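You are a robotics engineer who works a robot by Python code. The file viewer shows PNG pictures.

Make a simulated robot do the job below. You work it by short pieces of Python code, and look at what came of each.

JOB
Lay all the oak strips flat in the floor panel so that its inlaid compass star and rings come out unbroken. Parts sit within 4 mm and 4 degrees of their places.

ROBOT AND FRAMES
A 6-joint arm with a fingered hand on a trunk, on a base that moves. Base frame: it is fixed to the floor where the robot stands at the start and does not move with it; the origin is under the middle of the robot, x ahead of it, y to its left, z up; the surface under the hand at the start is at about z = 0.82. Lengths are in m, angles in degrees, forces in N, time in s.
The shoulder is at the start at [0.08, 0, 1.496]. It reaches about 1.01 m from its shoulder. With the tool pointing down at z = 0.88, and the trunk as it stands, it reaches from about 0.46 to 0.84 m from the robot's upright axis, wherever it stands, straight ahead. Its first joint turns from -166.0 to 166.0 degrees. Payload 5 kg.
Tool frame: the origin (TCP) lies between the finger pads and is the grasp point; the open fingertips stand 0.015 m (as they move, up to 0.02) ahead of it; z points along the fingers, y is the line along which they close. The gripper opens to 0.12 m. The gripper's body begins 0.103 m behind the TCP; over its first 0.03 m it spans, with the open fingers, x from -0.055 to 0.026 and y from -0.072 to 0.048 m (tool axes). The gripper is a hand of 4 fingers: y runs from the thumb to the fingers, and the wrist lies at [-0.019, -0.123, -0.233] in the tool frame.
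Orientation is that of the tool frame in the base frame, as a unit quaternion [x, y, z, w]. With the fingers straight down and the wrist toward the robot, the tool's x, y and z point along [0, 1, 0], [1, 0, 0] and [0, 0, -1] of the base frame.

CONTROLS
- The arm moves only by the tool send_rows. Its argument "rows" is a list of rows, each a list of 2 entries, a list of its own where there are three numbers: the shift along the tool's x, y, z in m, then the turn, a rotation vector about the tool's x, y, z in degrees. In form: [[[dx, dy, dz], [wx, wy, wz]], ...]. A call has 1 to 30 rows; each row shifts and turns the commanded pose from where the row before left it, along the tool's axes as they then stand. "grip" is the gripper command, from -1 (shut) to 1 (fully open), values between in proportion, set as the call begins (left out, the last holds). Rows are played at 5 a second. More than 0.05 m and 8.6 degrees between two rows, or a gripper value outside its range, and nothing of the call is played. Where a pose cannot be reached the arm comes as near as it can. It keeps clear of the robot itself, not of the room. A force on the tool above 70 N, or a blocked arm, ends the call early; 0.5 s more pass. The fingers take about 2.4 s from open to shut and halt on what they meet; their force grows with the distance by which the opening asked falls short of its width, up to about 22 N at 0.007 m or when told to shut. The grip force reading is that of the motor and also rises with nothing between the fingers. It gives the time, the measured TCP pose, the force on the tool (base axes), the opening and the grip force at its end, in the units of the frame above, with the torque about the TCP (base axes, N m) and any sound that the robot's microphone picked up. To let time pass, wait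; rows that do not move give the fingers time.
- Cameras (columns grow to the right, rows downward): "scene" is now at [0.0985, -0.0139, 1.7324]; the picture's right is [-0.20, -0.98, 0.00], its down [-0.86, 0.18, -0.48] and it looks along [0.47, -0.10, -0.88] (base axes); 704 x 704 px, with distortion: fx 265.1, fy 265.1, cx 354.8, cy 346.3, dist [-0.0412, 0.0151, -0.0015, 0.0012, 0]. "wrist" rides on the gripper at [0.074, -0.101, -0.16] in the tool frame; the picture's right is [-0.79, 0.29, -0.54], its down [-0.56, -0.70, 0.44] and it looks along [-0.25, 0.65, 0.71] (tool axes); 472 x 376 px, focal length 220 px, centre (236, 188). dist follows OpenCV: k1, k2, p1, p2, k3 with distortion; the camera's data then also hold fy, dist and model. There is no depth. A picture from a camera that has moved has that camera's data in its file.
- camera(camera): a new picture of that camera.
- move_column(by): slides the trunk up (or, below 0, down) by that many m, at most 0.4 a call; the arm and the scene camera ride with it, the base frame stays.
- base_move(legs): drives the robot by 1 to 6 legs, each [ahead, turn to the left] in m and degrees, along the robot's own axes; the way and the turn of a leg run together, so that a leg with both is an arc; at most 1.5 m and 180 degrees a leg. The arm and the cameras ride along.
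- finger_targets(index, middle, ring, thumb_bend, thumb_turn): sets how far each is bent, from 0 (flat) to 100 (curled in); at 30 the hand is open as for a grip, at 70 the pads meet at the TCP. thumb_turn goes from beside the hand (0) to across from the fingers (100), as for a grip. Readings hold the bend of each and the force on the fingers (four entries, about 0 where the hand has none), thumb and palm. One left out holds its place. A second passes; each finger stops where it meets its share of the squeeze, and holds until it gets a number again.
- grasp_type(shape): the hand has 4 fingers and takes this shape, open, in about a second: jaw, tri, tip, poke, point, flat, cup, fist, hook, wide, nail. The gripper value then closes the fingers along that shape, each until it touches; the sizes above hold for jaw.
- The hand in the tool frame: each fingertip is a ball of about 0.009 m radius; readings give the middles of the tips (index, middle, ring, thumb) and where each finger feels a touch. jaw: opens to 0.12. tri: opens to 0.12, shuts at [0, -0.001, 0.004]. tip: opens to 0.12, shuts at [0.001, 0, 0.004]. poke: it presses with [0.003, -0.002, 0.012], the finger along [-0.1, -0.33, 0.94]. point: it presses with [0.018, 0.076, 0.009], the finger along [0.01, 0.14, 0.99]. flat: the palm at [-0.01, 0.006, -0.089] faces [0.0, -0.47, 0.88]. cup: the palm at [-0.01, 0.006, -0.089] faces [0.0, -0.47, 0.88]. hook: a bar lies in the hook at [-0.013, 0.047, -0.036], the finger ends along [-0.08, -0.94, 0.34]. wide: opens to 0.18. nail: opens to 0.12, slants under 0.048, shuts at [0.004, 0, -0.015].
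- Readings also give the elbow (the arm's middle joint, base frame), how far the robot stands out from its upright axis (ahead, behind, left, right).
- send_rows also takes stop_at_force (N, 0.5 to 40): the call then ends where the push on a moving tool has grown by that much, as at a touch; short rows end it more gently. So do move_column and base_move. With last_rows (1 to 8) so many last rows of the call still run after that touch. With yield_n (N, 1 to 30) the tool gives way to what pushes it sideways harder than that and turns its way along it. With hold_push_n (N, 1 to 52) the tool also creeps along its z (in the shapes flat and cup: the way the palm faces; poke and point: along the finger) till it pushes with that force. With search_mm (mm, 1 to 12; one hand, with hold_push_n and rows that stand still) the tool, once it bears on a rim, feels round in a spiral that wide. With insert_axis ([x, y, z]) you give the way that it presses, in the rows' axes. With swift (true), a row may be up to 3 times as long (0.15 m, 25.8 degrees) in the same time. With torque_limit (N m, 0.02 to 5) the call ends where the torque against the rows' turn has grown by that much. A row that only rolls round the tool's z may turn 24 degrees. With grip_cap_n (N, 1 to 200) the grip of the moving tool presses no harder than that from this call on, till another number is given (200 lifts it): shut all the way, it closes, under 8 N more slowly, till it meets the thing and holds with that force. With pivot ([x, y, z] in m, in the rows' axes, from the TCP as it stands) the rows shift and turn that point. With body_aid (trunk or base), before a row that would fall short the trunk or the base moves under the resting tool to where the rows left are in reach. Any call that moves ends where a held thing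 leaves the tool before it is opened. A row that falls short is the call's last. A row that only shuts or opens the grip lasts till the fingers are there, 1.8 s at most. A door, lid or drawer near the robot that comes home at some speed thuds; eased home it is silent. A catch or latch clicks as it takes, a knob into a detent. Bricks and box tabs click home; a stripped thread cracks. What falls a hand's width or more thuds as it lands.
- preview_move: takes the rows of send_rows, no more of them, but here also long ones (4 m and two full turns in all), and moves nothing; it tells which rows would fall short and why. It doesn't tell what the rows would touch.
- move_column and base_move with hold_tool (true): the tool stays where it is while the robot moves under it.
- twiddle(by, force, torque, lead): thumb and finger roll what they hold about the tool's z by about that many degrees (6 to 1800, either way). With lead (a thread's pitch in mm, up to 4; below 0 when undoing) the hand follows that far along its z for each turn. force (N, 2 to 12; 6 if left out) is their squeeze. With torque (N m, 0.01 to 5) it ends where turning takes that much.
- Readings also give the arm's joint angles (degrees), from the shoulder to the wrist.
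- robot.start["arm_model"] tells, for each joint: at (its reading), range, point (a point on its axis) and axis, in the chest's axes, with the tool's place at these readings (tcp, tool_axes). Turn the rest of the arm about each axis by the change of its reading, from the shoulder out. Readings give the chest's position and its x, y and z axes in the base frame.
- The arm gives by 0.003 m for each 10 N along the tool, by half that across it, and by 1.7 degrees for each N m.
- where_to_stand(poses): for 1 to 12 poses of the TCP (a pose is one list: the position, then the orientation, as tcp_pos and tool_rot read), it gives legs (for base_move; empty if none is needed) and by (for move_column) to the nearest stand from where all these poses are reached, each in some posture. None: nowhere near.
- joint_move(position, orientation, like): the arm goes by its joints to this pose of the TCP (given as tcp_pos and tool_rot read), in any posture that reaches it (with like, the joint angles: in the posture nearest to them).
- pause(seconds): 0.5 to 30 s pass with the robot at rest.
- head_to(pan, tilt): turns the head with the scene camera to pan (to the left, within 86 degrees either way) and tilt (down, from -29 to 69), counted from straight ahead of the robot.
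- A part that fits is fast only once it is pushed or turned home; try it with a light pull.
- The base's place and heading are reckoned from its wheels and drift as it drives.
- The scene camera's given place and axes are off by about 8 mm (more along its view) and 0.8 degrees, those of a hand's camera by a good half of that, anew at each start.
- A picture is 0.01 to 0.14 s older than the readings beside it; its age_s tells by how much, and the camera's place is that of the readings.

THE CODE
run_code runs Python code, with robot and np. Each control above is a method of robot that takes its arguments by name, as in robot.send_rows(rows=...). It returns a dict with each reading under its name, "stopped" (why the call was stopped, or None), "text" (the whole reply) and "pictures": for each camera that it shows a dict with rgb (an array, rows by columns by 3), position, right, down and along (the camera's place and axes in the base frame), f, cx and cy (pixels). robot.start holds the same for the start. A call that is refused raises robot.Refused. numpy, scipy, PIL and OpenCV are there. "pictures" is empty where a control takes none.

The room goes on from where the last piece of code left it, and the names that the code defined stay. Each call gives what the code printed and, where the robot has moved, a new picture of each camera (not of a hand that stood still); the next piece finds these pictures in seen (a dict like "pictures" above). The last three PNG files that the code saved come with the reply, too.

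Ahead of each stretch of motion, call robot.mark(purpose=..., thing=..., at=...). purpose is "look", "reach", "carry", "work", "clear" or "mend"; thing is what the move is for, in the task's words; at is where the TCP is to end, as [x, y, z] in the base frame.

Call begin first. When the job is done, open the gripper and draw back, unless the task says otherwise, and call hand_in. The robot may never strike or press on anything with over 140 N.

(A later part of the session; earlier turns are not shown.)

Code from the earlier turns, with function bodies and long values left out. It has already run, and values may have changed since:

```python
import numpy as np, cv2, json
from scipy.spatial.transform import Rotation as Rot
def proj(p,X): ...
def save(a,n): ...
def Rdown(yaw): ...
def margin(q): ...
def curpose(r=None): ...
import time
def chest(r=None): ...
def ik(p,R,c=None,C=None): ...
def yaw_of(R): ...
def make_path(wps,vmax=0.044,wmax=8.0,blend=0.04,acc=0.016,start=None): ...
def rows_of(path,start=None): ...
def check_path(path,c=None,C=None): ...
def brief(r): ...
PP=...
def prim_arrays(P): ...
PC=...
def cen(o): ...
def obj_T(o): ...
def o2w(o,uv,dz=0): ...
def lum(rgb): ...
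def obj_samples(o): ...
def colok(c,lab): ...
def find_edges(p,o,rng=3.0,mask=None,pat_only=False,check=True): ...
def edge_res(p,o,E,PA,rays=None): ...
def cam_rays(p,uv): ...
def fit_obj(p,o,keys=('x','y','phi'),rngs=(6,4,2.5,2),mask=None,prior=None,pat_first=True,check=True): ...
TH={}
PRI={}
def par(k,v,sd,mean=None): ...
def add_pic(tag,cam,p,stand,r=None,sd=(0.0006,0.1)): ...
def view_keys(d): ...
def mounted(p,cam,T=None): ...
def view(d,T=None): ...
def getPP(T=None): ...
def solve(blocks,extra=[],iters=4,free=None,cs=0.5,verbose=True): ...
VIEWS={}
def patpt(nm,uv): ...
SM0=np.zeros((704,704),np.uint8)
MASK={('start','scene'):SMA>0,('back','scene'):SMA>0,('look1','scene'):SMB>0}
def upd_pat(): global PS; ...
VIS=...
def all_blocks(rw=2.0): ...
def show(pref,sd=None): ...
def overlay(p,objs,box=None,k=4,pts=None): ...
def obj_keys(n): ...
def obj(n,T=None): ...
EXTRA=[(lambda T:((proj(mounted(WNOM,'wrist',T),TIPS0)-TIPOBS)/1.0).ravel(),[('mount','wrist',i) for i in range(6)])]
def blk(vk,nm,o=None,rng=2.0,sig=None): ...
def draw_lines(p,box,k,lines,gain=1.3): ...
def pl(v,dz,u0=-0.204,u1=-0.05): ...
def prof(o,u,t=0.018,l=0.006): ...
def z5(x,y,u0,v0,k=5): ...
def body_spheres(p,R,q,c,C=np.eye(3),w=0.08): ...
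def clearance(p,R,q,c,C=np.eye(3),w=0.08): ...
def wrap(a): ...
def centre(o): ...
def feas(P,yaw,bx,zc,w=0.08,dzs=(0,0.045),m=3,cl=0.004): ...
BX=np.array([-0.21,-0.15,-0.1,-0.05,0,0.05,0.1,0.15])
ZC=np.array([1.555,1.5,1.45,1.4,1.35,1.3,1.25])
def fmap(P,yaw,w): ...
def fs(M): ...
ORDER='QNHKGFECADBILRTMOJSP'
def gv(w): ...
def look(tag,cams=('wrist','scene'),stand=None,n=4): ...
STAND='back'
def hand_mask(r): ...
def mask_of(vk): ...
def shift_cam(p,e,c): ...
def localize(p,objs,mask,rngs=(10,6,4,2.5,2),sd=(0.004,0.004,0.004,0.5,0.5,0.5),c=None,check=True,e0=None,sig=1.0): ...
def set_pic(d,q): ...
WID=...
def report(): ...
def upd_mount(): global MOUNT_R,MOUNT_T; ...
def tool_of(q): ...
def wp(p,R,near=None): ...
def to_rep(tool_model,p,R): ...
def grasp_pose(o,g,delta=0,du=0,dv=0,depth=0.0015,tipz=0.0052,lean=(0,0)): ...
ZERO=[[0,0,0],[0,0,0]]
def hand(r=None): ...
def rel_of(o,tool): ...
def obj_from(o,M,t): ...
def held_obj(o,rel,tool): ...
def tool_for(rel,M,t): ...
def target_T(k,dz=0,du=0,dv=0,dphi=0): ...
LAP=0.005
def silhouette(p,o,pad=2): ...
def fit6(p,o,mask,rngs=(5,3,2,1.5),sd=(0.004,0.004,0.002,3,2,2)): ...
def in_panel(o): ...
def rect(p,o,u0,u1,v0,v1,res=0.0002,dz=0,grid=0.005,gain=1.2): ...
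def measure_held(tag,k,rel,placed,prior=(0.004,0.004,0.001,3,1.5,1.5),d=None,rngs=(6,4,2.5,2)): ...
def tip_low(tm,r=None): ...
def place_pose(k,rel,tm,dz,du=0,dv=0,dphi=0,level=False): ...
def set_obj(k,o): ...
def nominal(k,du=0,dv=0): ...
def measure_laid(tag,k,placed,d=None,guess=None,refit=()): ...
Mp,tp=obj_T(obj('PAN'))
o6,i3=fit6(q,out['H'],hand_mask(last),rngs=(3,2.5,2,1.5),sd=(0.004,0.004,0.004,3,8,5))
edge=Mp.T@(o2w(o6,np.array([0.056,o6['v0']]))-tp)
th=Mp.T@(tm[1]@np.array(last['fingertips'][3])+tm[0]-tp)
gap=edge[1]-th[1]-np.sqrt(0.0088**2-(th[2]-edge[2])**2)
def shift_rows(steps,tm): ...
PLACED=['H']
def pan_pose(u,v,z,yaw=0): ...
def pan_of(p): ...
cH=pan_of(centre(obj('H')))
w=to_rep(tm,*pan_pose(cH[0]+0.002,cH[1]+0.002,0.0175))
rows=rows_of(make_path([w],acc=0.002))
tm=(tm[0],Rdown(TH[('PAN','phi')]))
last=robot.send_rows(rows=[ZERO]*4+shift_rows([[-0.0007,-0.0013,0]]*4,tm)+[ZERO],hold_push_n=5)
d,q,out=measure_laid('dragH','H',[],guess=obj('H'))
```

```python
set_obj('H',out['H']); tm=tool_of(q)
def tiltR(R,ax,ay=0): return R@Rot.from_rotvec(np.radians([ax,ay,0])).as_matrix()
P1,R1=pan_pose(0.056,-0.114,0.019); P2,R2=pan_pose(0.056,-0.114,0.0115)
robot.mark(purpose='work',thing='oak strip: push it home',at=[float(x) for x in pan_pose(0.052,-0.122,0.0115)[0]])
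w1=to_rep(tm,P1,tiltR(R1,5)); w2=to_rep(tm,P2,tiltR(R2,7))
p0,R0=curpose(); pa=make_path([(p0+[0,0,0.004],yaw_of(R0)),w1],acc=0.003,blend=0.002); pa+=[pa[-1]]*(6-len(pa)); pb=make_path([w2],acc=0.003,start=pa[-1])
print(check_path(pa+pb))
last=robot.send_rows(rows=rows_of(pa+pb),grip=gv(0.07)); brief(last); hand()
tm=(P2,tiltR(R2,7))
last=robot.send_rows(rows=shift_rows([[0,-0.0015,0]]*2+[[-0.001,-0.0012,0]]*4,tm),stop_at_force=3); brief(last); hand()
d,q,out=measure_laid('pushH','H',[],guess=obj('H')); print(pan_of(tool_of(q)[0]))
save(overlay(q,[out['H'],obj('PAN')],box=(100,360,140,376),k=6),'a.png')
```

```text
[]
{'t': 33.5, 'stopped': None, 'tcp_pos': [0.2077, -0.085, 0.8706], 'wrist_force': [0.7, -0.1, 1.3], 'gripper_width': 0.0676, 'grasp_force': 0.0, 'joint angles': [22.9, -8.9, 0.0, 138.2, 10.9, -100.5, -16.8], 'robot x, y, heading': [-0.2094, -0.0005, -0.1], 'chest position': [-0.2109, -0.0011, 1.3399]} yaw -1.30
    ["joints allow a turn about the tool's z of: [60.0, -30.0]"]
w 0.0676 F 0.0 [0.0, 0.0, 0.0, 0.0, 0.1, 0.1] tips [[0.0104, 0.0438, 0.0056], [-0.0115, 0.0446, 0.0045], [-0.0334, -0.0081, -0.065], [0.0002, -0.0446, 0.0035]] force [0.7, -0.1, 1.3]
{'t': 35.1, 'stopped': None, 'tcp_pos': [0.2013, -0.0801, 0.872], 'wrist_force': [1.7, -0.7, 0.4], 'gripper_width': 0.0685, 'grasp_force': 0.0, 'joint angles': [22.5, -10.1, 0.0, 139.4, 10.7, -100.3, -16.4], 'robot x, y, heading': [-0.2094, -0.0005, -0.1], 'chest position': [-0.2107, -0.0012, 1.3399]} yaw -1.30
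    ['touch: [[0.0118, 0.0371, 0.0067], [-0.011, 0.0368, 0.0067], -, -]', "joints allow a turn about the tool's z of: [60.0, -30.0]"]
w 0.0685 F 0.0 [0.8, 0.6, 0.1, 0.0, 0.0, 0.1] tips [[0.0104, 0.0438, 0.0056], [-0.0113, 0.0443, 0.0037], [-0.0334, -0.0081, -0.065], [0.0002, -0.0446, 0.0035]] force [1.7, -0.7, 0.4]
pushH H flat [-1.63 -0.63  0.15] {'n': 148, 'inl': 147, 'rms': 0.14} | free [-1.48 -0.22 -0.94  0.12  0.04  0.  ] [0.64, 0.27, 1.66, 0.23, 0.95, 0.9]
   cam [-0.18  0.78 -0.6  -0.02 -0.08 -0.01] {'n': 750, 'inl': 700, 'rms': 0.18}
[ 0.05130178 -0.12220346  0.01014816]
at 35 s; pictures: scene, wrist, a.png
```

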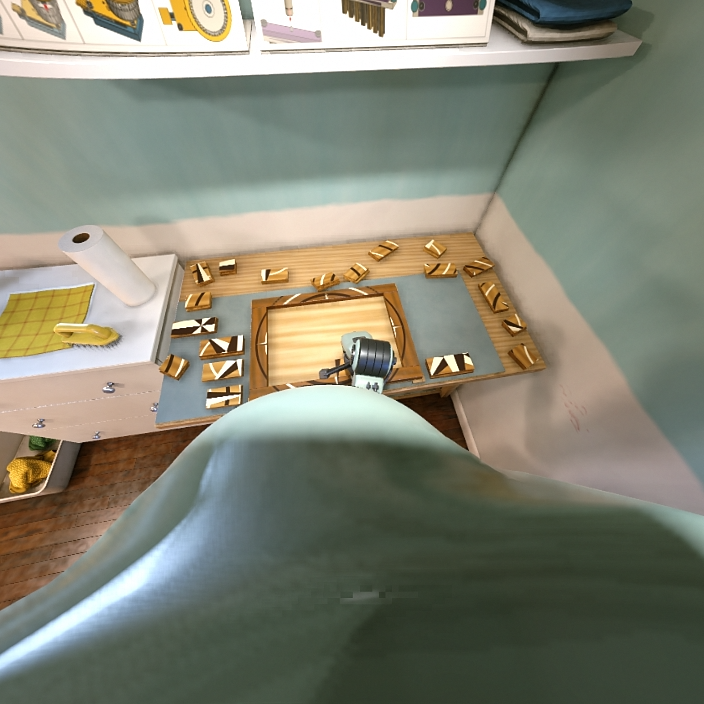

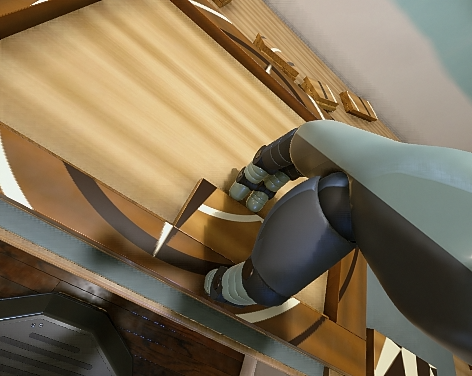

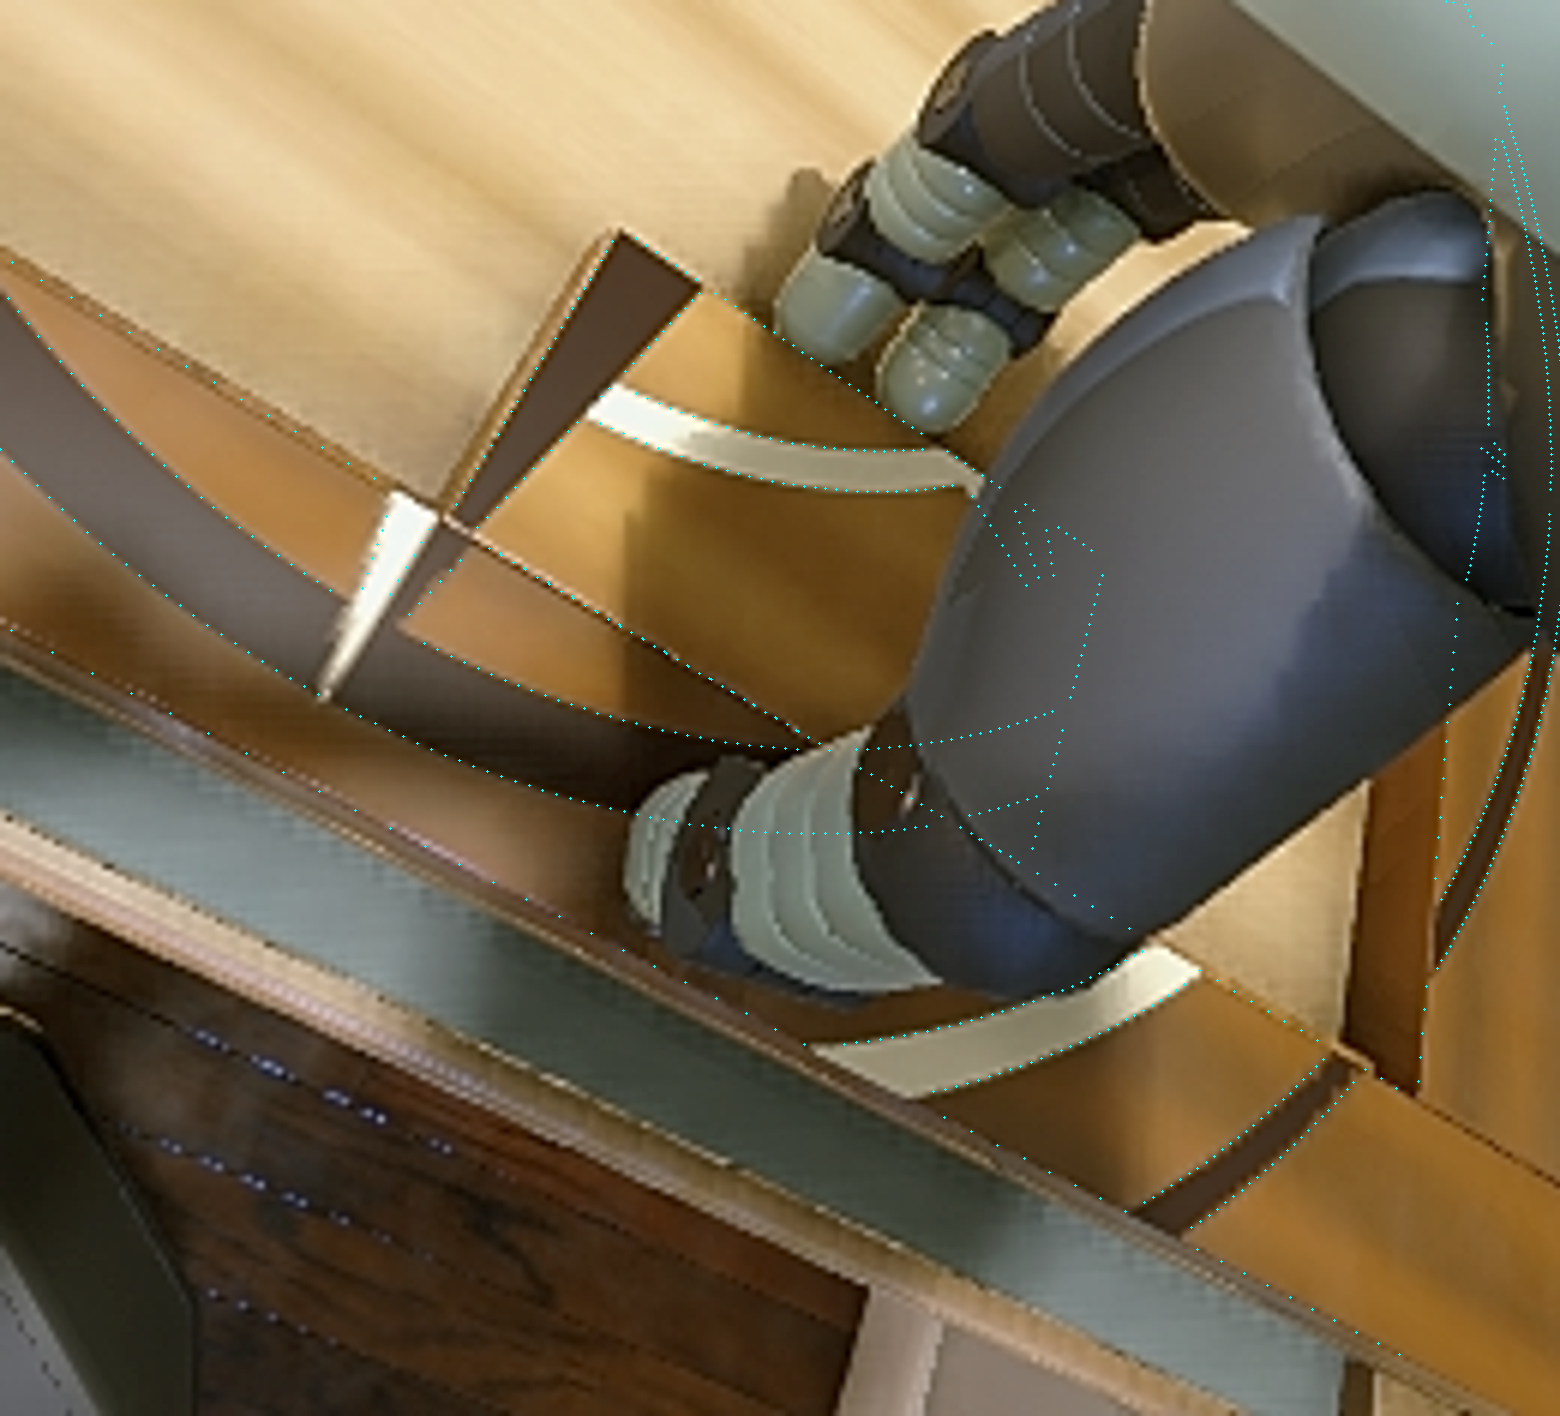

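```python
set_obj('H',out['H'])
# K and L lean on the mat's edge: refit them with their lengths from the row
def fix(k,a,v,sd=0.0004): TH[(k,a)]=v; PRI[(k,a)]=(v,sd)
fix('K','u0',0.1106); fix('K','u1',0.1997); fix('L','u0',-0.1997); fix('P','u1',0.1997); fix('M','u1',0.1997); fix('Q','u0',-0.1997)
for k in 'KL':
    for a in('tu','tv'): PRI[(k,a)]=(0,15)
    PRI[(k,'dz')]=(0.006,0.01)
JOINT=[]
for r in range(1,6):
    ks=[k for k in ORDER if PC[k]['row']==r]
    for a,b in zip(ks[:-1],ks[1:]): JOINT.append((lambda T,a=a,b=b:(T[(b,'u0')]-T[(a,'u1')]-0.001)/0.0003,[(b,'u0'),(a,'u1')]))
    JOINT.append((lambda T,a=ks[0],b=ks[-1]:np.array([T[(a,'u0')]+0.1997,T[(b,'u1')]-0.1997])/0.0003,[(ks[0],'u0'),(ks[-1],'u1')]))
VIS[('overH','wrist')]=''
fr=lambda k:k[0] in PC and k[0] not in PLACED
for rw in(3,2,2): sd=solve(all_blocks(rw),EXTRA+WID+JOINT,iters=3,free=fr)
for k in ORDER: show((k,))
def wdim(o,g): return 0.0561 if g==0 else o['u1']-o['u0']
def stand_c(bx,zc,by=0,hd=0): return np.array([bx,by,zc]),Rot.from_rotvec([0,0,np.radians(hd)]).as_matrix()
def score(P,R,c,C,w,dzs=(0,0.04)):
    m=99
    for dz in dzs:
        p=P+[0,0,dz]; q=ik(p,R,c,C)
        if q is None: return -99
        lim=-16.5 if q[0]<46 else -16.5+(q[0]-46)*0.4
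        m=min(m,margin(q),(q[1]-lim)*2,(q[3]-22)*0.5,clearance(p,R,q,c,C,w)*500)
    return m
def poses(k,g,delta,lean=(0,0)):
    o=obj(k); P,R=grasp_pose(o,g,delta,depth=-0.002,lean=lean); rel=rel_of(o,(P,R)); return (P,R),tool_for(rel,*target_T(k,0.008))
def table(k,gs=(0,90,-90),deltas=(-15,0,15),leans=(0,),BX=BX,ZC=ZC,thr=3,by=0,hd=0):
    for g in gs:
        w=wdim(obj(k),g)+0.016
        for de in deltas:
            for le in leans:
                a,b=poses(k,g,de,(0,le))
                A=np.array([[score(*a,*stand_c(bx,zc,by,hd),w)>thr for bx in BX] for zc in ZC])
                if not A.any(): continue
                Bm=np.array([[score(*b,*stand_c(bx,zc,by,hd),w,(0,0.03))>thr for bx in BX] for zc in ZC])
                if Bm.any(): print('%s g%4d d%4d l%3d pick %s | place %s'%(k,g,de,le,fs(A),fs(Bm)))
print(BX,ZC)
for k in 'KNQ': table(k,leans=(-8,0,8))
```

```text
mad 0.211 21944
mad 0.211 22034
mad 0.21 22058
('Q',) x=0.4025 y=-0.6272 phi=-86.5139 u0=-0.1997 u1=-0.0716 v0=-0.1423 v1=-0.0861 dz=-0.0000 tu=-0.0001 tv=0.0001
('N',) x=0.6744 y=-0.5061 phi=126.5397 u0=-0.0706 u1=0.0019 v0=-0.1422 v1=-0.0861 dz=-0.0000 tu=-0.0004 tv=0.0004
('H',) x=0.2062 y=-0.0868 phi=-1.0988 u0=0.0029 u1=0.1096 v0=-0.1422 v1=-0.0861 dz=0.0092 tu=0.0000 tv=0.0000
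('K',) x=0.5693 y=-0.0350 phi=200.9867 u0=0.1106 u1=0.1997 v0=-0.1423 v1=-0.0861 dz=0.0098 tu=13.6824 tv=-6.0622
('G',) x=0.3052 y=0.4491 phi=147.7580 u0=-0.1997 u1=-0.1323 v0=-0.0852 v1=-0.0290 dz=0.0000 tu=0.0006 tv=0.0005
('F',) x=0.2653 y=0.3082 phi=-1.3292 u0=-0.1313 u1=-0.0165 v0=-0.0852 v1=-0.0291 dz=-0.0001 tu=0.0009 tv=-0.0008
('E',) x=0.3525 y=0.3131 phi=178.8156 u0=-0.0155 u1=0.1170 v0=-0.0849 v1=-0.0289 dz=-0.0000 tu=0.0020 tv=0.0034
('C',) x=0.5518 y=0.4075 phi=181.2134 u0=0.1180 u1=0.1996 v0=-0.0851 v1=-0.0290 dz=0.0003 tu=-0.3120 tv=-0.0044
('A',) x=0.6971 y=0.4151 phi=-70.6832 u0=-0.1997 u1=-0.0961 v0=-0.0281 v1=0.0281 dz=-0.0000 tu=-0.0006 tv=-0.0034
('D',) x=0.4385 y=0.4092 phi=-1.3611 u0=-0.0951 u1=0.0435 v0=-0.0280 v1=0.0280 dz=0.0002 tu=-0.0077 tv=0.0030
('B',) x=0.7124 y=0.3187 phi=181.7437 u0=0.0446 u1=0.1034 v0=-0.0280 v1=0.0281 dz=0.0000 tu=0.0007 tv=0.0007
('I',) x=0.1810 y=0.2938 phi=-1.1862 u0=0.1045 u1=0.1996 v0=-0.0282 v1=0.0280 dz=-0.0001 tu=-0.0017 tv=0.0097
('L',) x=0.5946 y=-0.1652 phi=224.7256 u0=-0.1997 u1=-0.1131 v0=0.0290 v1=0.0852 dz=0.0065 tu=5.9593 tv=-6.5936
('R',) x=0.2763 y=-0.6553 phi=199.7334 u0=-0.1121 u1=-0.0507 v0=0.0290 v1=0.0852 dz=0.0000 tu=0.0001 tv=-0.0000
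('T',) x=0.1660 y=-0.3720 phi=178.6240 u0=-0.0497 u1=0.0868 v0=0.0290 v1=0.0852 dz=0.0000 tu=0.0000 tv=0.0003
('M',) x=0.7009 y=-0.2964 phi=31.5337 u0=0.0878 u1=0.1997 v0=0.0290 v1=0.0852 dz=-0.0000 tu=-0.0005 tv=0.0025
('O',) x=0.5426 y=-0.4790 phi=173.4806 u0=-0.1997 u1=-0.0826 v0=0.0861 v1=0.1423 dz=0.0005 tu=0.3608 tv=0.0051
('J',) x=0.6316 y=0.1397 phi=176.3993 u0=-0.0816 u1=0.0151 v0=0.0863 v1=0.1424 dz=-0.0001 tu=-0.0012 tv=0.0002
('S',) x=0.1583 y=-0.6227 phi=110.7609 u0=0.0161 u1=0.0871 v0=0.0861 v1=0.1423 dz=-0.0000 tu=-0.0000 tv=-0.0000
('P',) x=0.5526 y=-0.6422 phi=19.7841 u0=0.0881 u1=0.1997 v0=0.0861 v1=0.1423 dz=-0.0001 tu=-0.5971 tv=0.1280
[-0.21 -0.15 -0.1  -0.05  0.    0.05  0.1   0.15] [1.555 1.5   1.45  1.4   1.35  1.3   1.25 ]
K g  90 d -15 l -8 pick ....###. ...##... ........ ..#..... ........ ........ ........ | place ##...... ........ ........ ........ ........ ........ ........
K g  90 d -15 l  0 pick ...##### ...###.. ..##.... .##..... .#...... ........ ........ | place #....... ........ ........ ........ ........ ........ ........
K g  90 d -15 l  8 pick ...##### ..###### .####... .##..... .#...... #....... #....... | place #....... ........ ........ ........ ........ ........ ........
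K g  90 d   0 l -8 pick ...##### ...####. ..###... .##..... .#...... ........ ........ | place #....... ........ ........ ........ ........ ........ ........
K g -90 d -15 l -8 pick .....##. ....#... ...#.... ........ ........ ........ ........ | place ###..... ###..... ........ ........ ........ ........ ........
K g -90 d -15 l  0 pick .....##. ....#... ........ ........ ........ ........ ........ | place ##...... ##...... ##...... ........ ........ ........ ........
K g -90 d   0 l -8 pick .....#.. ....#... ........ ........ ........ ........ ........ | place ##...... ##...... ##...... ........ ........ ........ ........
N g -90 d -15 l  8 pick ........ ........ ........ ........ ........ .......# ......## | place #....... ........ ........ ........ ........ ........ ........
N g -90 d   0 l  0 pick ........ ........ ........ ........ .......# .......# ......## | place ##...... ........ ........ ........ ........ ........ ........
N g -90 d  15 l -8 pick ........ ........ ........ ........ .......# .......# ......## | place ##...... ........ ........ ........ ........ ........ ........
N g -90 d  15 l  0 pick ........ ........ ........ ........ ........ ........ .......# | place #....... #....... ........ ........ ........ ........ ........
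Q g   0 d -15 l -8 pick .......# .....### ....#### ...##### ..###### ..###### .#####.. | place #....... #....... #....... #....... #....... ........ ........
Q g   0 d -15 l  0 pick ......## ....#### ...##### ..###### ..###### .####### .####... | place ........ ........ ........ ........ #....... ........ ........
Q g   0 d   0 l -8 pick ......## ....#### ...##### ..###### ..###### .####### .####... | place ........ ........ ........ ........ #....... ........ ........
Q g   0 d   0 l  0 pick .....### ...##### ..###### ..###### .####### .####### #####... | place ........ ........ ........ ........ #....... ........ ........
Q g   0 d  15 l -8 pick .....### ...##### ..###### ..###### .####### .####### #####... | place ........ ........ ........ ........ #....... ........ ........
Q g   0 d  15 l  0 pick .....### ...##### ..###### .####### .####### ######## #####... | place ........ ........ ........ ........ #....... ........ ........
Q g   0 d  15 l  8 pick .....### ...##### ..###### .####### ######## ######## ####.... | place ........ ........ ........ ........ #....... ........ ........
Q g  90 d -15 l -8 pick ........ .....### ...##### ..###### .####### .####### ######## | place #....... #....... #....... #....... ##...... ........ ........
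Q g  90 d -15 l  0 pick ........ ........ .....### ...##### ..###### ..###### .####### | place #....... #....... #....... ##...... ........ ........ ........
Q g  90 d -15 l  8 pick ........ ........ ........ ......## ....#### ...##### ..###### | place ##...... ##...... ##...... ........ ........ ........ ........
Q g  90 d   0 l -8 pick ........ ........ .....### ...##### ..###### ..###### .####### | place #....... #....... #....... ##...... ........ ........ ........
Q g  90 d   0 l  0 pick ........ ........ ........ ......## ....#### ...##### ..###### | place ##...... ##...... ##...... ........ ........ ........ ........
Q g  90 d  15 l -8 pick ........ ........ ........ ......## ....#### ...##### ..###### | place ##...... ##...... ##...... ........ ........ ........ ........
Q g -90 d   0 l  8 pick ........ ........ .......# ......## .....### .....#.. ........ | place #....... ........ ........ ........ ........ ........ ........
Q g -90 d  15 l  0 pick ........ ........ .......# ......## .....### .....### ....#... | place ##...... ........ ........ ........ ........ ........ ........
Q g -90 d  15 l  8 pick ........ .......# ......## .....### ....#### ....#### ...##... | place ##...... #....... ........ ........ ........ ........ ........
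at 35 s; pictures: none, as the robot has not moved
```

```python
BLK=[b for b in all_blocks(2.0) if b[1] not in PLACED]
NST=[0]
def stand_T(st=None):
    st=st or STAND; s_=np.array([TH[('stand',st,i)] for i in range(3)]); Rz=Rot.from_rotvec([0,0,np.radians(s_[2])]).as_matrix(); c=np.array([0.33,0,0])
    return Rz,c-Rz@c+[s_[0],s_[1],0]
def R2W(p,R):
    Rz,t=stand_T(); return Rz@p+t,Rz@R
def W2R(p,R):
    Rz,t=stand_T(); return Rz.T@(np.array(p)-t),Rz.T@R
def chest_w(): return R2W(*chest())
def arm_mask(p,r):
    P,R=R2W(*curpose(r)); c,C=R2W(*chest(r)); q=np.array(r['joint angles']); X,rr,A,ra=body_spheres(P,R,q,c,C,0.1)
    m=SM0.copy(); Y=np.vstack([X,A,[P]]); rr=np.r_[rr,ra,0.06]; dep=(Y-p['position'])@np.array(p['along'])
    for u,r_,d_ in zip(proj(p,Y),rr,dep):
        if d_>0.1: cv2.circle(m,(int(u[0]),int(u[1])),int(p['f']*r_/d_+3),1,-1)
    return m>0
HELD=None
def static(excl=()): return [k for k in ORDER if k!=HELD and k not in excl]
def new_stand():
    global STAND
    old=STAND; NST[0]+=1; STAND='st%d'%NST[0]
    for i in range(3): par(('stand',STAND,i),TH[('stand',old,i)],(0.008,0.008,1.0)[i])
    d,=look(STAND,('scene',)); p=view(d); m=arm_mask(p,last); MASK[(STAND,'scene')]=m
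    q,e,info=localize(p,[obj('PAN')]+[obj(k) for k in static(PLACED)],m,rngs=(4,3,2,1.5),sd=(0.008,0.008,1e-5,1e-3,1e-3,1.0),c=[0.33,0,0.85],check=False)
    s_=np.array([TH[('stand',STAND,i)] for i in range(3)]); Rz=Rot.from_rotvec([0,0,np.radians(e[5])]).as_matrix(); t=Rz@[s_[0],s_[1],0]+e[:3]
    for i,v in enumerate((t[0],t[1],s_[2]+e[5])): TH[('stand',STAND,i)]=v; PRI[('stand',STAND,i)]=(v,(0.001,0.001,0.1)[i])
    c,C=chest_w(); print(STAND,'drift',np.round([t[0]*1e3,t[1]*1e3,s_[2]+e[5]],2),info,'base',c.round(4),'hd %.2f'%np.degrees(np.arctan2(C[1,0],C[0,0])))
def pose_of(w): return np.array(w[0]),(Rot.from_rotvec(np.radians(w[2])).as_matrix() if len(w)>2 else np.eye(3))@Rdown(w[1])
def path_score(path,c,C,w):
    sc=[]
    for p,R in path:
        q=ik(p,R,c,C)
        if q is None: sc.append(-99); continue
        lim=-16.5 if q[0]<46 else -16.5+(q[0]-46)*0.4
        sc.append(min(margin(q),(q[1]-lim)*2,(q[3]-18)*0.5,clearance(p,R,q,c,C,w)*500))
    return np.array(sc)
def plan_arm(start,end,c,C,w,lift=0.0,drop=0.0,zc=0.905,thr=1.0,pk=dict(vmax=0.042,acc=0.012,blend=0.035)):
    """start,end: (p,R) in the model world; returns waypoints of the least bowed feasible path"""
    p0,R0=start; p1,R1=end; az=lambda p:np.degrees(np.arctan2(p[1]-c[1],p[0]-c[0]-0.08))
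    y0=yaw_of(R0); y0=az(p0)+wrap(y0-az(p0)); y1=az(p1)+wrap(yaw_of(R1)-az(p1)); y1+=yaw_of(R0)-y0; y0=yaw_of(R0)
    w0=wp(p0,R0,y0); w1=wp(p1,R1,y1); best=None
    a=(p0+[0,0,lift],)+w0[1:]; b=(p1+[0,0,drop],)+w1[1:]
    cands=[(0,0,0.5)]+sorted([(dr,dz,f) for dr in(0,0.03,-0.03,0.06,-0.06,0.1,-0.1,0.15,-0.15) for dz in(0,0.04) for f in(0.5,0.25,0.75,0.05,0.95)],key=lambda t:abs(t[0])+t[1]+abs(t[2]-0.5)*0.08)[1:]
    for dr,dz,f in cands:
        m=(a[0]+b[0])/2; rd=m[:2]-c[:2]-[0.08,0]; m=m+np.r_[rd/np.linalg.norm(rd)*dr,dz]
        W=([a] if lift else [])+([(m,a[1]+(b[1]-a[1])*f,(a[2]+b[2])/2)] if(dr,dz,f)!=(0,0,0.5) else [])+([b] if drop else [])+[w1]
        path=make_path(W,start=start,**pk); sc=path_score(path,c,C,w); s_=sc.min()
        if best is None or s_>best[0]: best=(s_,path,(dr,dz,f))
        if s_>=min(thr+1,sc[0]-0.3,sc[-1]-0.3) and s_>0: return s_,path,(dr,dz,f)
    return best
def run_path(path,start_w,grip=None,quiet=False,**kw):
    """path and start in the model world; rows are relative, so no frame change is needed"""
    global last
    rows=rows_of(path,start_w)
    for i in range(0,len(rows),30):
        k=dict(kw)
        if grip is not None and i==0: k['grip']=grip
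        last=robot.send_rows(rows=rows[i:i+30],**k)
        if last['stopped']: break
    if not quiet or last['stopped']: brief(last)
    if last['stopped'] and 'stop_at_force' not in kw: raise RuntimeError(last['stopped'])
def cur_w(): return R2W(*curpose())
def drive(dx,turn=0):
    global last
    last=robot.base_move(legs=[[float(dx),float(turn)]]); brief(last)
def column(dz,hold):
    global last
    last=robot.move_column(by=float(dz),hold_tool=True) if hold else robot.move_column(by=float(dz)); brief(last)
for de in(-15,-12,-9,-6):
    a,b=poses('K',90,de); w=0.105
    print(de,[round(score(*a,*stand_c(bx,1.555),w),1) for bx in(-0.05,-0.02,0.02,0.06)],round(score(*b,*stand_c(-0.207,1.555),w,(0,0.03)),1),ik(*b,*stand_c(-0.207,1.555)).round(0))
```

```text
-15 [np.float64(5.1), np.float64(12.5), np.float64(13.2), np.float64(10.6)] 6.1 [  44.    9.    0.   79.   33. -105. -114.]
-12 [np.float64(7.4), np.float64(13.9), np.float64(14.4), np.float64(11.9)] 4.9 [  43.   10.    0.   78.   33. -106. -116.]
-9 [np.float64(9.3), np.float64(15.2), np.float64(15.7), np.float64(13.3)] 3.7 [  43.   11.    0.   77.   32. -107. -119.]
-6 [np.float64(11.0), np.float64(16.4), np.float64(17.0), np.float64(14.7)] 2.6 [  42.   12.    0.   76.   31. -108. -121.]
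at 35 s; pictures: none, as the robot has not moved
```

```python
from scipy.spatial.transform import Slerp
def plan_transit(end,bx,zc,w,lift=0.035,drop=0.015,zcar=0.905,base_first=None,pre=None):
    st=cur_w(); c,C=chest_w(); dx=0 if bx is None or abs(bx-c[0])<0.012 else bx-c[0]; dz=0 if zc is None or abs(zc-c[2])<0.008 else zc-c[2]
    D=C[:,0]*dx; c2=c+D+[0,0,dz]
    if dx==0 and dz==0:
        s_,path,how=plan_arm(st,end,c,C,w,lift,drop); return [('arm',path,st)],s_,how
    best=None
    pa=st[0]+[0,0,lift]; pe=end[0]+[0,0,drop]-D; az=lambda p:np.degrees(np.arctan2(p[1]-c[1],p[0]-c[0]-0.08))
    ya=az(pa)+wrap(yaw_of(st[1])-az(pa)); ye=az(pe)+wrap(yaw_of(end[1])-az(pe))
    for t in (base_first or (1,0,0.8,0.6,0.4,0.2)):
      for dr in(0,0.04,-0.04,0.08,-0.08,0.12,-0.12,0.18,-0.18):
        pm=pa+(pe-pa)*t; pm[2]=max(pm[2],zcar if t<1 else pm[2]); rd=pm[:2]-c[:2]-[0.08,0]; pm[:2]+=rd/np.linalg.norm(rd)*dr
        if t==0 and dr==0: Rm=st[1]
        elif t==1: Rm=end[1]
        else: Rm=Rdown(ya+(ye-ya)*t)
        for order in(('col','base'),('base','col')):
            if order[0]=='base' and not(dx and dz): continue
            sm=min(path_score([(pm,Rm)],c+[0,0,dz*f],C,w)[0] if order[0]=='col' else path_score([(pm+D,Rm)],c+D+[0,0,dz*f],C,w)[0] for f in(0,0.5,1))
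            sm=min(sm,*[path_score([(pm+D*f,Rm)],c+D*f+[0,0,dz*(order[0]=='col')],C,w)[0] for f in(0,0.5,1)])
            if sm<1.5: continue
            s1,p1,h1=plan_arm(st,(pm,Rm),c,C,w,0 if(t==0 and dr==0) else lift,0)
            if s1<=0: continue
            s2,p2,h2=plan_arm((pm+D,Rm),end,c2,C,w,0,0 if(t==1 and dr==0) else drop)
            if s2<=0: continue
            L=sum(np.linalg.norm(np.diff([x[0] for x in [a]+p],axis=0),axis=1).sum() for a,p in((st,p1),((pm+D,Rm),p2)))+0.004*(len(p1)+len(p2))
            if best is None or L<best[0]-0.005: best=(L,min(sm,s1,s2),[('arm',p1,st)]+[(o,dz if o=='col' else dx) for o in order if(dz if o=='col' else dx)]+[('arm2',end,w,0 if(t==1 and dr==0) else drop)],(t,dr,order,h1,h2,pm.round(3),round(yaw_of(Rm))))
      if best and best[3][1]==0 and best[3][0]==t: break
    if best is None: raise RuntimeError('no route')
    return best[2],best[1],best[3]
def run_transit(plan,grip=None,**kw):
    for stp in plan:
        if stp[0]=='arm': run_path(stp[1],stp[2],grip,quiet=len(plan)>1,**kw); grip=None
        elif stp[0]=='col': column(stp[1],True)
        elif stp[0]=='base':
            drive(stp[1]); moved=True
        elif stp[0]=='arm2':
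            if any(x[0]=='base' for x in plan): new_stand()
            st=cur_w(); c,C=chest_w(); s_,path,how=plan_arm(st,stp[1],c,C,stp[2],0,stp[3])
            if s_<=0: raise RuntimeError('last leg out of reach %s'%s_)
            run_path(path,st)
def up(pose,h): return pose[0]-pose[1][:,2]*h if False else pose[0]+[0,0,h],pose[1]
a,b=poses('K',90,-9)
t0=time.time(); plan,sc,how=plan_transit(up(a,0.035),-0.02,1.555,0.105); print(sc,how,time.time()-t0,[(x[0],len(x[1]) if x[0]=='arm' else None) for x in plan])
print(np.round([x[0] for x in plan[0][1]],3))
```

```text
4.476800795483541 (0.6, 0, ('col', 'base'), (0, 0, 0.5), (0, 0, 0.5), array([ 0.309, -0.057,  0.907]), -48) 1.3103337287902832 [('arm', 10), ('col', None), ('base', None), ('arm2', None)]
[[ 0.201 -0.08   0.879]
 [ 0.202 -0.08   0.897]
 [ 0.215 -0.077  0.907]
 [ 0.233 -0.073  0.907]
 [ 0.251 -0.07   0.907]
 [ 0.268 -0.066  0.907]
 [ 0.286 -0.062  0.907]
 [ 0.299 -0.059  0.907]
 [ 0.307 -0.058  0.907]
 [ 0.309 -0.057  0.907]]
at 35 s; pictures: none, as the robot has not moved
```

```python
def with_pre(plan,offs):
    _,path,st=plan[0]; pre=[(st[0]+np.array(o),st[1]) for o in offs]; o=np.array(offs[-1])*[1,1,0]
    path=[(p+o*max(0,1-i/4),R) for i,(p,R) in enumerate(path)]
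    return [('arm',pre+path,st)]+plan[1:]
robot.mark(purpose='reach',thing='oak strip for the right end of the near row',at=[float(x) for x in a[0]])
run_transit(with_pre(plan,[(0.003,0,0)]),grip=gv(0.112)); hand()
dw,=look('preK',('wrist',))
save(overlay(view(dw),[obj(k) for k in static()+['PAN']],k=3),'a.png')
```

```text
{'t': 41.3, 'stopped': None, 'tcp_pos': [0.3102, -0.0581, 0.9052], 'wrist_force': [0.3, 0.2, -0.1], 'gripper_width': 0.1112, 'grasp_force': 0.0, 'joint angles': [-3.2, -4.9, 0.0, 100.3, -29.2, -73.0, 53.8], 'robot x, y, heading': [-0.2094, -0.0005, -0.1], 'chest position': [-0.2097, -0.001, 1.5542]} yaw -47.44
{'t': 43.4, 'stopped': None, 'tcp_pos': [0.5057, -0.0572, 0.905], 'wrist_force': [1.5, 0.2, -0.2], 'gripper_width': 0.1112, 'grasp_force': 0.0, 'joint angles': [-3.2, -4.9, 0.0, 100.4, -29.2, -73.0, 53.8], 'robot x, y, heading': [-0.0169, 0.0037, 0.3], 'chest position': [-0.013, -0.0012, 1.5546]} yaw -47.55
st1 drift [0.45 0.85 0.02] {'n': 3356, 'inl': 3093, 'rms': 0.23} base [-1.2500e-02 -4.0000e-04  1.5546e+00] hd 0.18
{'t': 45.4, 'stopped': None, 'tcp_pos': [0.5708, -0.0428, 0.8935], 'wrist_force': [1.1, -0.1, -0.7], 'gripper_width': 0.1112, 'grasp_force': 0.0, 'joint angles': [-7.5, 22.5, 0.0, 63.7, -34.4, -96.2, 80.3], 'robot x, y, heading': [-0.0171, 0.0037, 0.3], 'chest position': [-0.0152, -0.0001, 1.5541]} yaw -78.67
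    ["joints allow a turn about the tool's z of: [30.0, -160.0]"]
w 0.1112 F 0.0 [0.0, 0.1, 0.0, 0.0, 0.1, 0.0] tips [[0.0112, 0.0648, 0.0052], [-0.0119, 0.0642, 0.0048], [-0.0334, -0.0081, -0.065], [-0.0002, -0.0662, 0.003]] force [1.1, -0.1, -0.7]
at 45 s; pictures: scene, wrist, a.png
```

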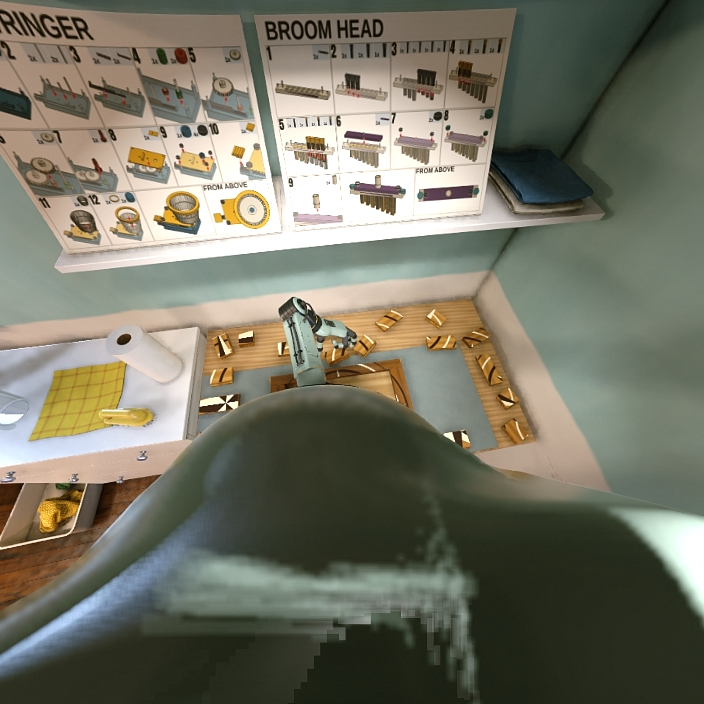

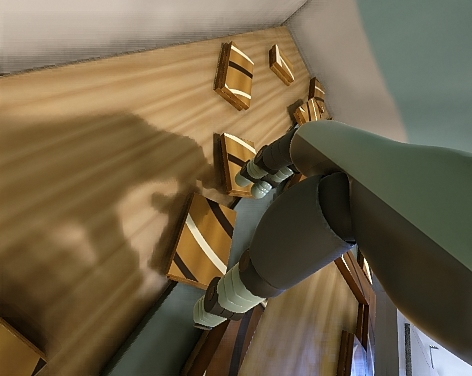

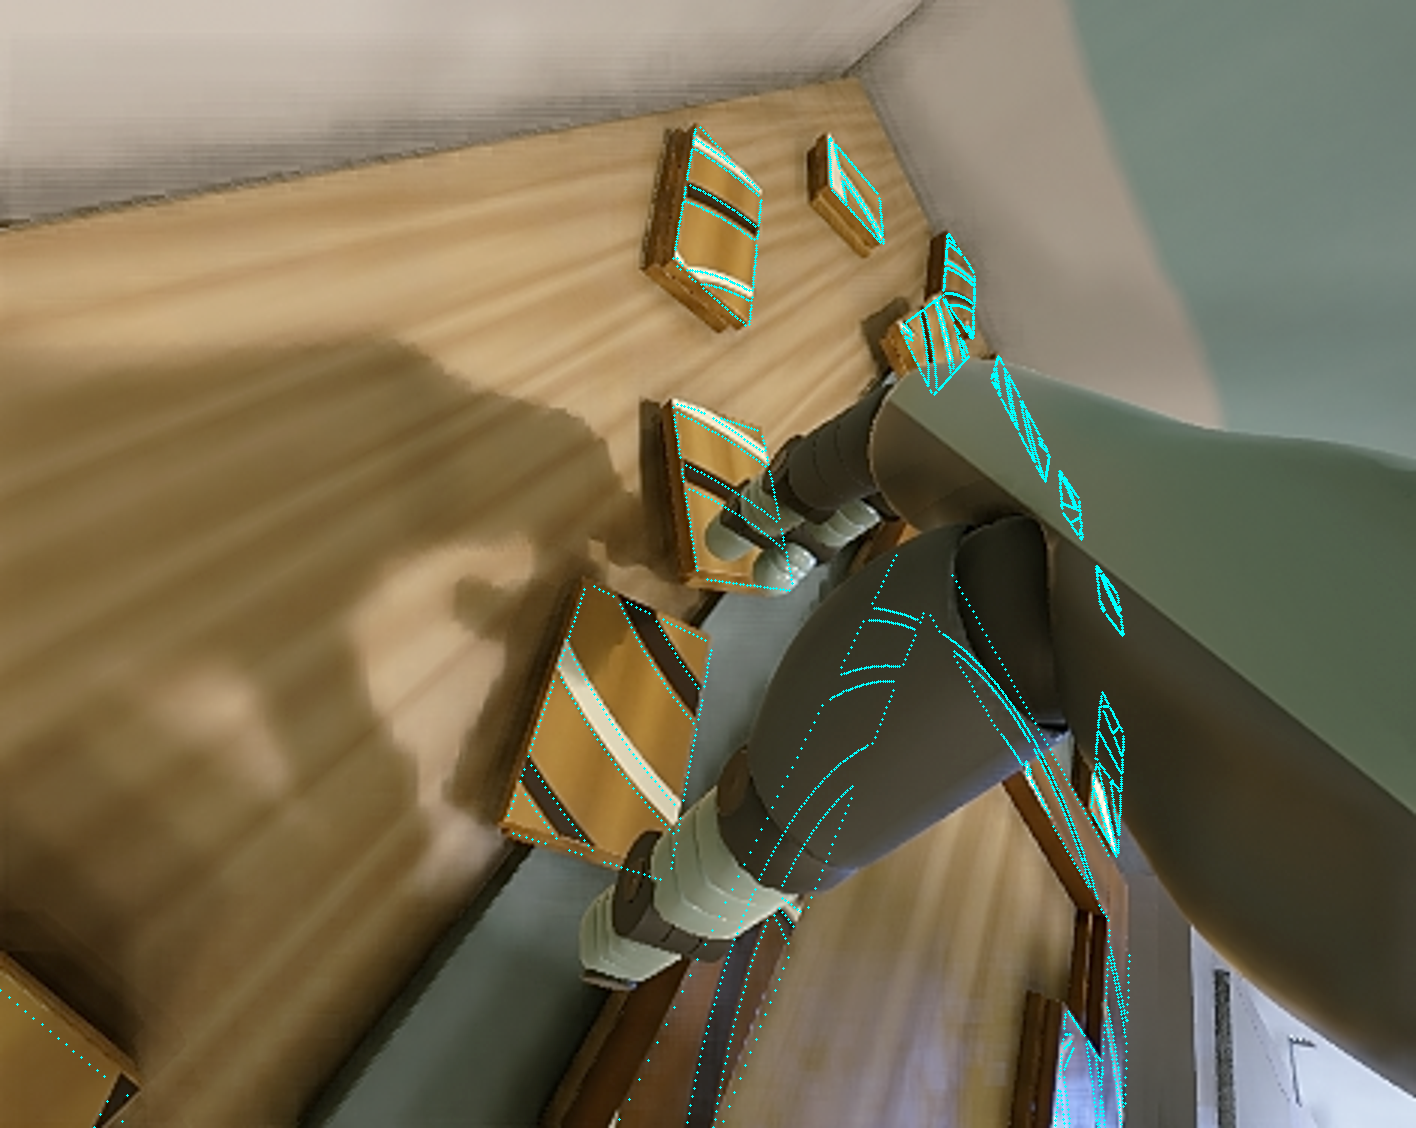

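```python
def visible(p,k,mask,minpx=0.35):
    o=obj(k); X=centre(o) if k!='PAN' else None
    if k=='PAN': return True
    d=X-p['position']; 
    if d@np.array(p['along'])<0.05 or abs(d[2])/np.linalg.norm(d)<minpx: return False
    u=proj(p,X); return -30<u[0]<500 and -30<u[1]<400
def absorb(d,target=None,rngs=(4,2.5,2),verbose=True):
    global BLK
    vk=(d['tag'],'wrist'); m=mask_of(vk); p=view(d)
    ks=[k for k in static(PLACED) if visible(p,k,m)]+['PAN']
    q,e,info=localize(p,[obj(k) for k in ks],m,rngs=(7,4,2.5),sd=(0.002,0.002,0.001,0.12,0.12,0.3)); set_pic(d,q)
    fr=lambda k:(k[0] in ks and k[0]!='PAN' and(k[1] in('x','y','phi','u0','u1') or(k[0] in 'KL' and k[1] in('dz','tu','tv')))) or k[:3]==('pic',)+vk or k[:2]==('stand',d['stand'])
    old={k:centre(obj(k)) for k in ks if k!='PAN'}
    for rg in rngs:
        nb=[b for b in(blk(vk,k,rng=rg) for k in ks) if b]
        solve([b for b in BLK if b[1] in ks and b[1]!='PAN']+nb,JOINT,iters=2,free=fr,verbose=False)
    BLK+=nb; q=view(d); PA=prim_arrays(PP)
    if verbose: print('cam',((q['position']-p['position'])*1e3).round(1),{b[1]:(len(b[2]),round(float(np.median(np.abs(edge_res(q,obj(b[1]),b[2],PA)))*1.48),2),((centre(obj(b[1]))-old[b[1]])*1e3).round(1).tolist() if b[1] in old else '') for b in nb})
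    return q
def box_dist(X,o):
    M,t=obj_T(o); L=(np.atleast_2d(X)-t)@M; out=[]
    for lo,hi in(([o['u0'],o['v0'],-0.009],[o['u1'],o['v1'],0]),([o['u0'],o['v0']+LAP,-0.018],[o['u1'],o['v1']+(LAP if o['row']>1 else 0),-0.009])):
        out.append(np.linalg.norm(np.maximum(np.maximum(np.array(lo)-L,L-np.array(hi)),0),axis=1))
    return np.minimum(*out)
def frame_dist(X):
    Mp,tp=obj_T(obj('PAN')); L=(np.atleast_2d(X)-tp)@Mp; a=np.abs(L[:,:2])
    outer=np.linalg.norm(np.maximum(a-[0.25,0.18],0),axis=1); inner=np.maximum(np.min([0.2003,0.1428]-a,axis=1),0)
    return np.hypot(np.maximum(outer,inner),np.maximum(L[:,2],0))
def tips_at(w): return np.array([[0.011,w/2+0.009,0.005],[-0.0113,w/2+0.009,0.005],[0,-w/2-0.0105,0.005]])
def tip_room(k,pose,w,tips=None):
    X=(tips_at(w) if tips is None else np.array(tips))@pose[1].T+pose[0]; out={}
    for n in static():
        dd=box_dist(X,obj(n))-0.01
        if dd.min()<0.015: out[n]=(dd*1e3).round(1).tolist()
    dd=frame_dist(X)-0.01
    if dd.min()<0.015: out['frame']=(dd*1e3).round(1).tolist()
    return out
q=absorb(dw); show(('K',)); show(('L',))
P,R=grasp_pose(obj('K'),90,-9,depth=-0.0015); print(P,yaw_of(R)); print(tip_room('K',(P,R),0.111),tip_room('K',(P,R),0.103))
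save(overlay(q,[obj(k) for k in static()+['PAN']],box=(120,340,100,340),k=5),'a.png')
```

```text
cam [-1.4  2.  -0. ] {'K': (237, 0.19, [0.1, -0.1, -0.7]), 'L': (139, 0.12, [0.4, -0.9, -1.0]), 'M': (268, 0.16, [-0.0, -0.1, 0.0]), 'PAN': (211, 0.24, '')}
('K',) x=0.5694 y=-0.0351 phi=201.6191 u0=0.1106 u1=0.1996 v0=-0.1423 v1=-0.0861 dz=0.0090 tu=14.4288 tv=-5.6019
('L',) x=0.5949 y=-0.1661 phi=224.5882 u0=-0.1997 u1=-0.1131 v0=0.0290 v1=0.0852 dz=0.0054 tu=6.2443 tv=-6.4419
[ 0.57162823 -0.04122776  0.85540895] -77.81140828937828
{'K': [11.0, 7.5, 10.8], 'L': [5.9, -1.0, 126.6]} {'K': [7.1, 3.6, 6.8], 'L': [8.0, 2.4, 122.6]}
at 45 s; pictures: a.png
```

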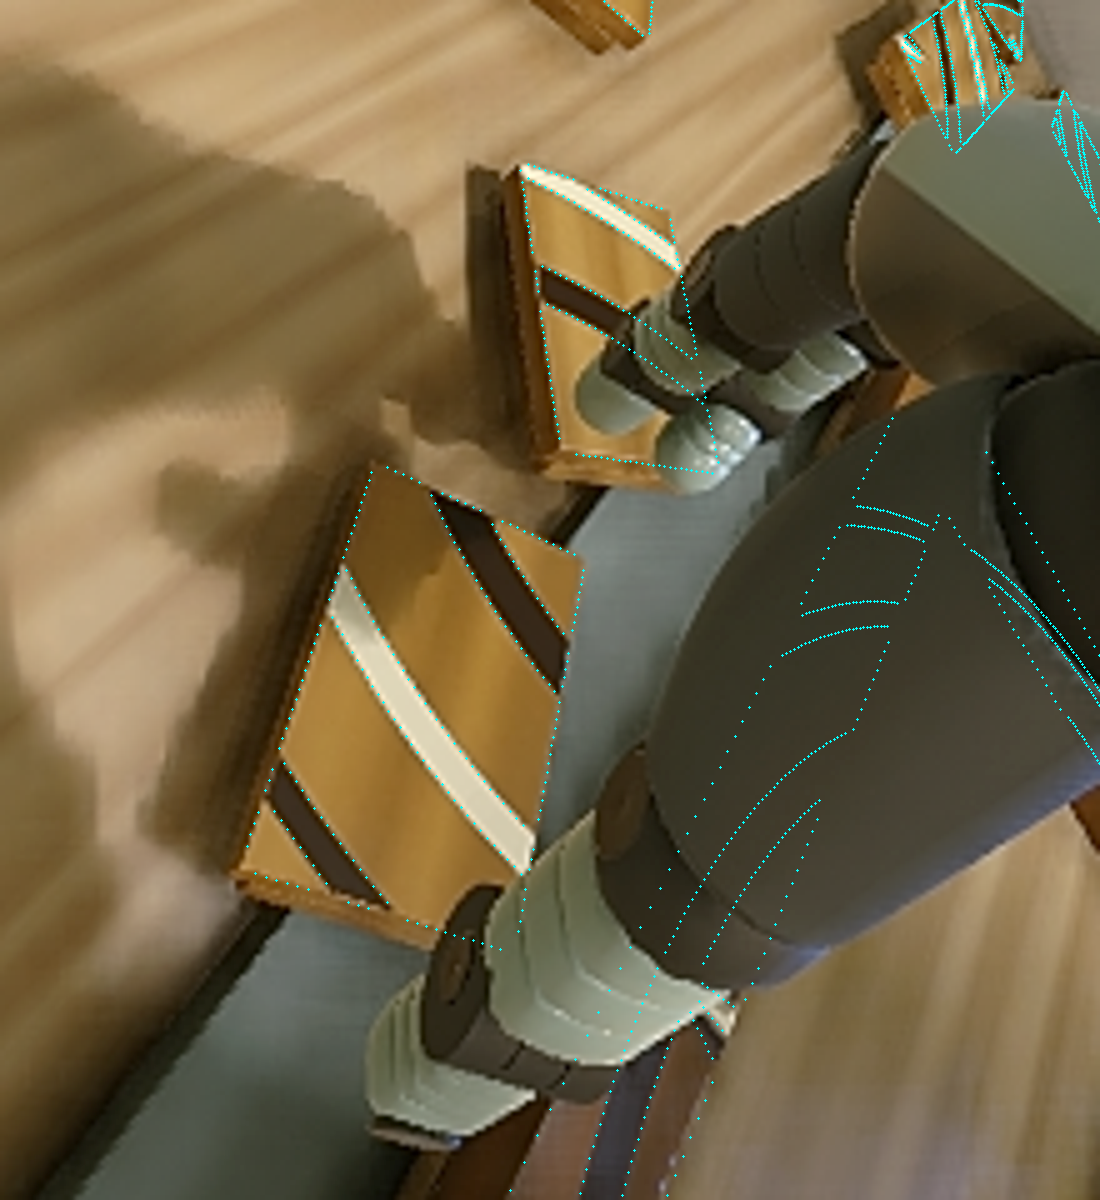

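```python
LOG=[]
def descend_grip(k,q,g,delta,wopen,top=0.0072,du=0,dv=0,cap=12,lean=(0,0),close=True):
    global last
    tm=tool_of(q); P,R=grasp_pose(obj(k),g,delta,du,dv,depth=0.0052-top,lean=lean); h=tm[0][2]-P[2]
    y=yaw_of(tm[1]); W=[wp(P+[0,0,h*0.5],R,y),wp(P,R,y)]
    path=make_path(W,start=tm,vmax=0.012,acc=0.005,blend=0.008)
    run_path(path,tm,grip=gv(wopen) if wopen else None,quiet=True,stop_at_force=5)
    if last['stopped']: raise RuntimeError('touched on the way down')
    if close:
        last=robot.send_rows(rows=[ZERO],grip=-1,grip_cap_n=cap); brief(last); hand()
    return P,R
def after_grip(k,PR):
    global HELD,BLK
    d,=look('grip'+k+str(len(VIEWS)),('wrist',)); vk=(d['tag'],'wrist'); m=mask_of(vk); p=view(d)
    ks=[n for n in static(PLACED+[k]) if visible(p,n,m)]+['PAN']
    q,e,info=localize(p,[obj(n) for n in ks],m|silhouette(p,obj(k),3),rngs=(5,3,2),sd=(0.002,0.002,0.001,0.12,0.12,0.3)); tm=tool_of(q)
    o,i2=fit6(q,obj(k),m,rngs=(7,4,2.5,1.5),sd=(0.004,0.004,0.0007,3,1,1)); rel=rel_of(o,tm); HELD=k; BLK=[b for b in BLK if b[1]!=k]
    print('arm error',((tm[0]-PR[0])*1e3).round(1),info,'| strip moved',((centre(o)-centre(obj(k)))*1e3).round(1),round(o['phi']-obj(k)['phi'],1),i2,'in tool',((rel[0][:,:2]@cen(o)+rel[1])*1e3).round(2))
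    save(overlay(q,[o],box=(110,370,110,376),k=4),'a.png')
    return rel
PR=descend_grip('K',q,90,-9,0.103); REL=after_grip('K',PR)
```

```text
{'t': 48.9, 'stopped': None, 'tcp_pos': [0.572, -0.0414, 0.8569], 'wrist_force': [0.9, 0.7, 4.4], 'gripper_width': 0.0855, 'grasp_force': 5.0, 'joint angles': [-7.8, 24.6, 0.0, 53.9, -34.6, -89.9, 83.8], 'robot x, y, heading': [-0.0171, 0.0037, 0.3], 'chest position': [-0.0157, -0.0003, 1.5556]} yaw -77.60
    ['mean force: [0.29, 0.09, 0.28]', 'touch: [[0.0103, 0.04, 0.0095], [-0.0122, 0.0445, 0.0083], -, [-0.0003, -0.0464, 0.0093]]', "joints allow a turn about the tool's z of: [20.0, -150.0]"]
w 0.0855 F 5.0 [3.5, 2.9, 0.0, 0.1, 7.0, 0.0] tips [[0.011, 0.0468, 0.0045], [-0.011, 0.0493, 0.0039], [-0.0333, -0.0081, -0.071], [-0.0008, -0.0538, 0.0044]] force [0.9, 0.7, 4.4]
arm error [-0.2  1.9  0.2] {'n': 415, 'inl': 394, 'rms': 0.15} | strip moved [ 0.5  5.2 -0.1] -2.0 {'n': 148, 'inl': 146, 'rms': 0.15, 'sd': [0.36, 0.51, 0.73, 0.37, 0.49, 0.45]} in tool [ 1.47 -3.01  7.37]
at 49 s; pictures: scene, wrist, a.png
```

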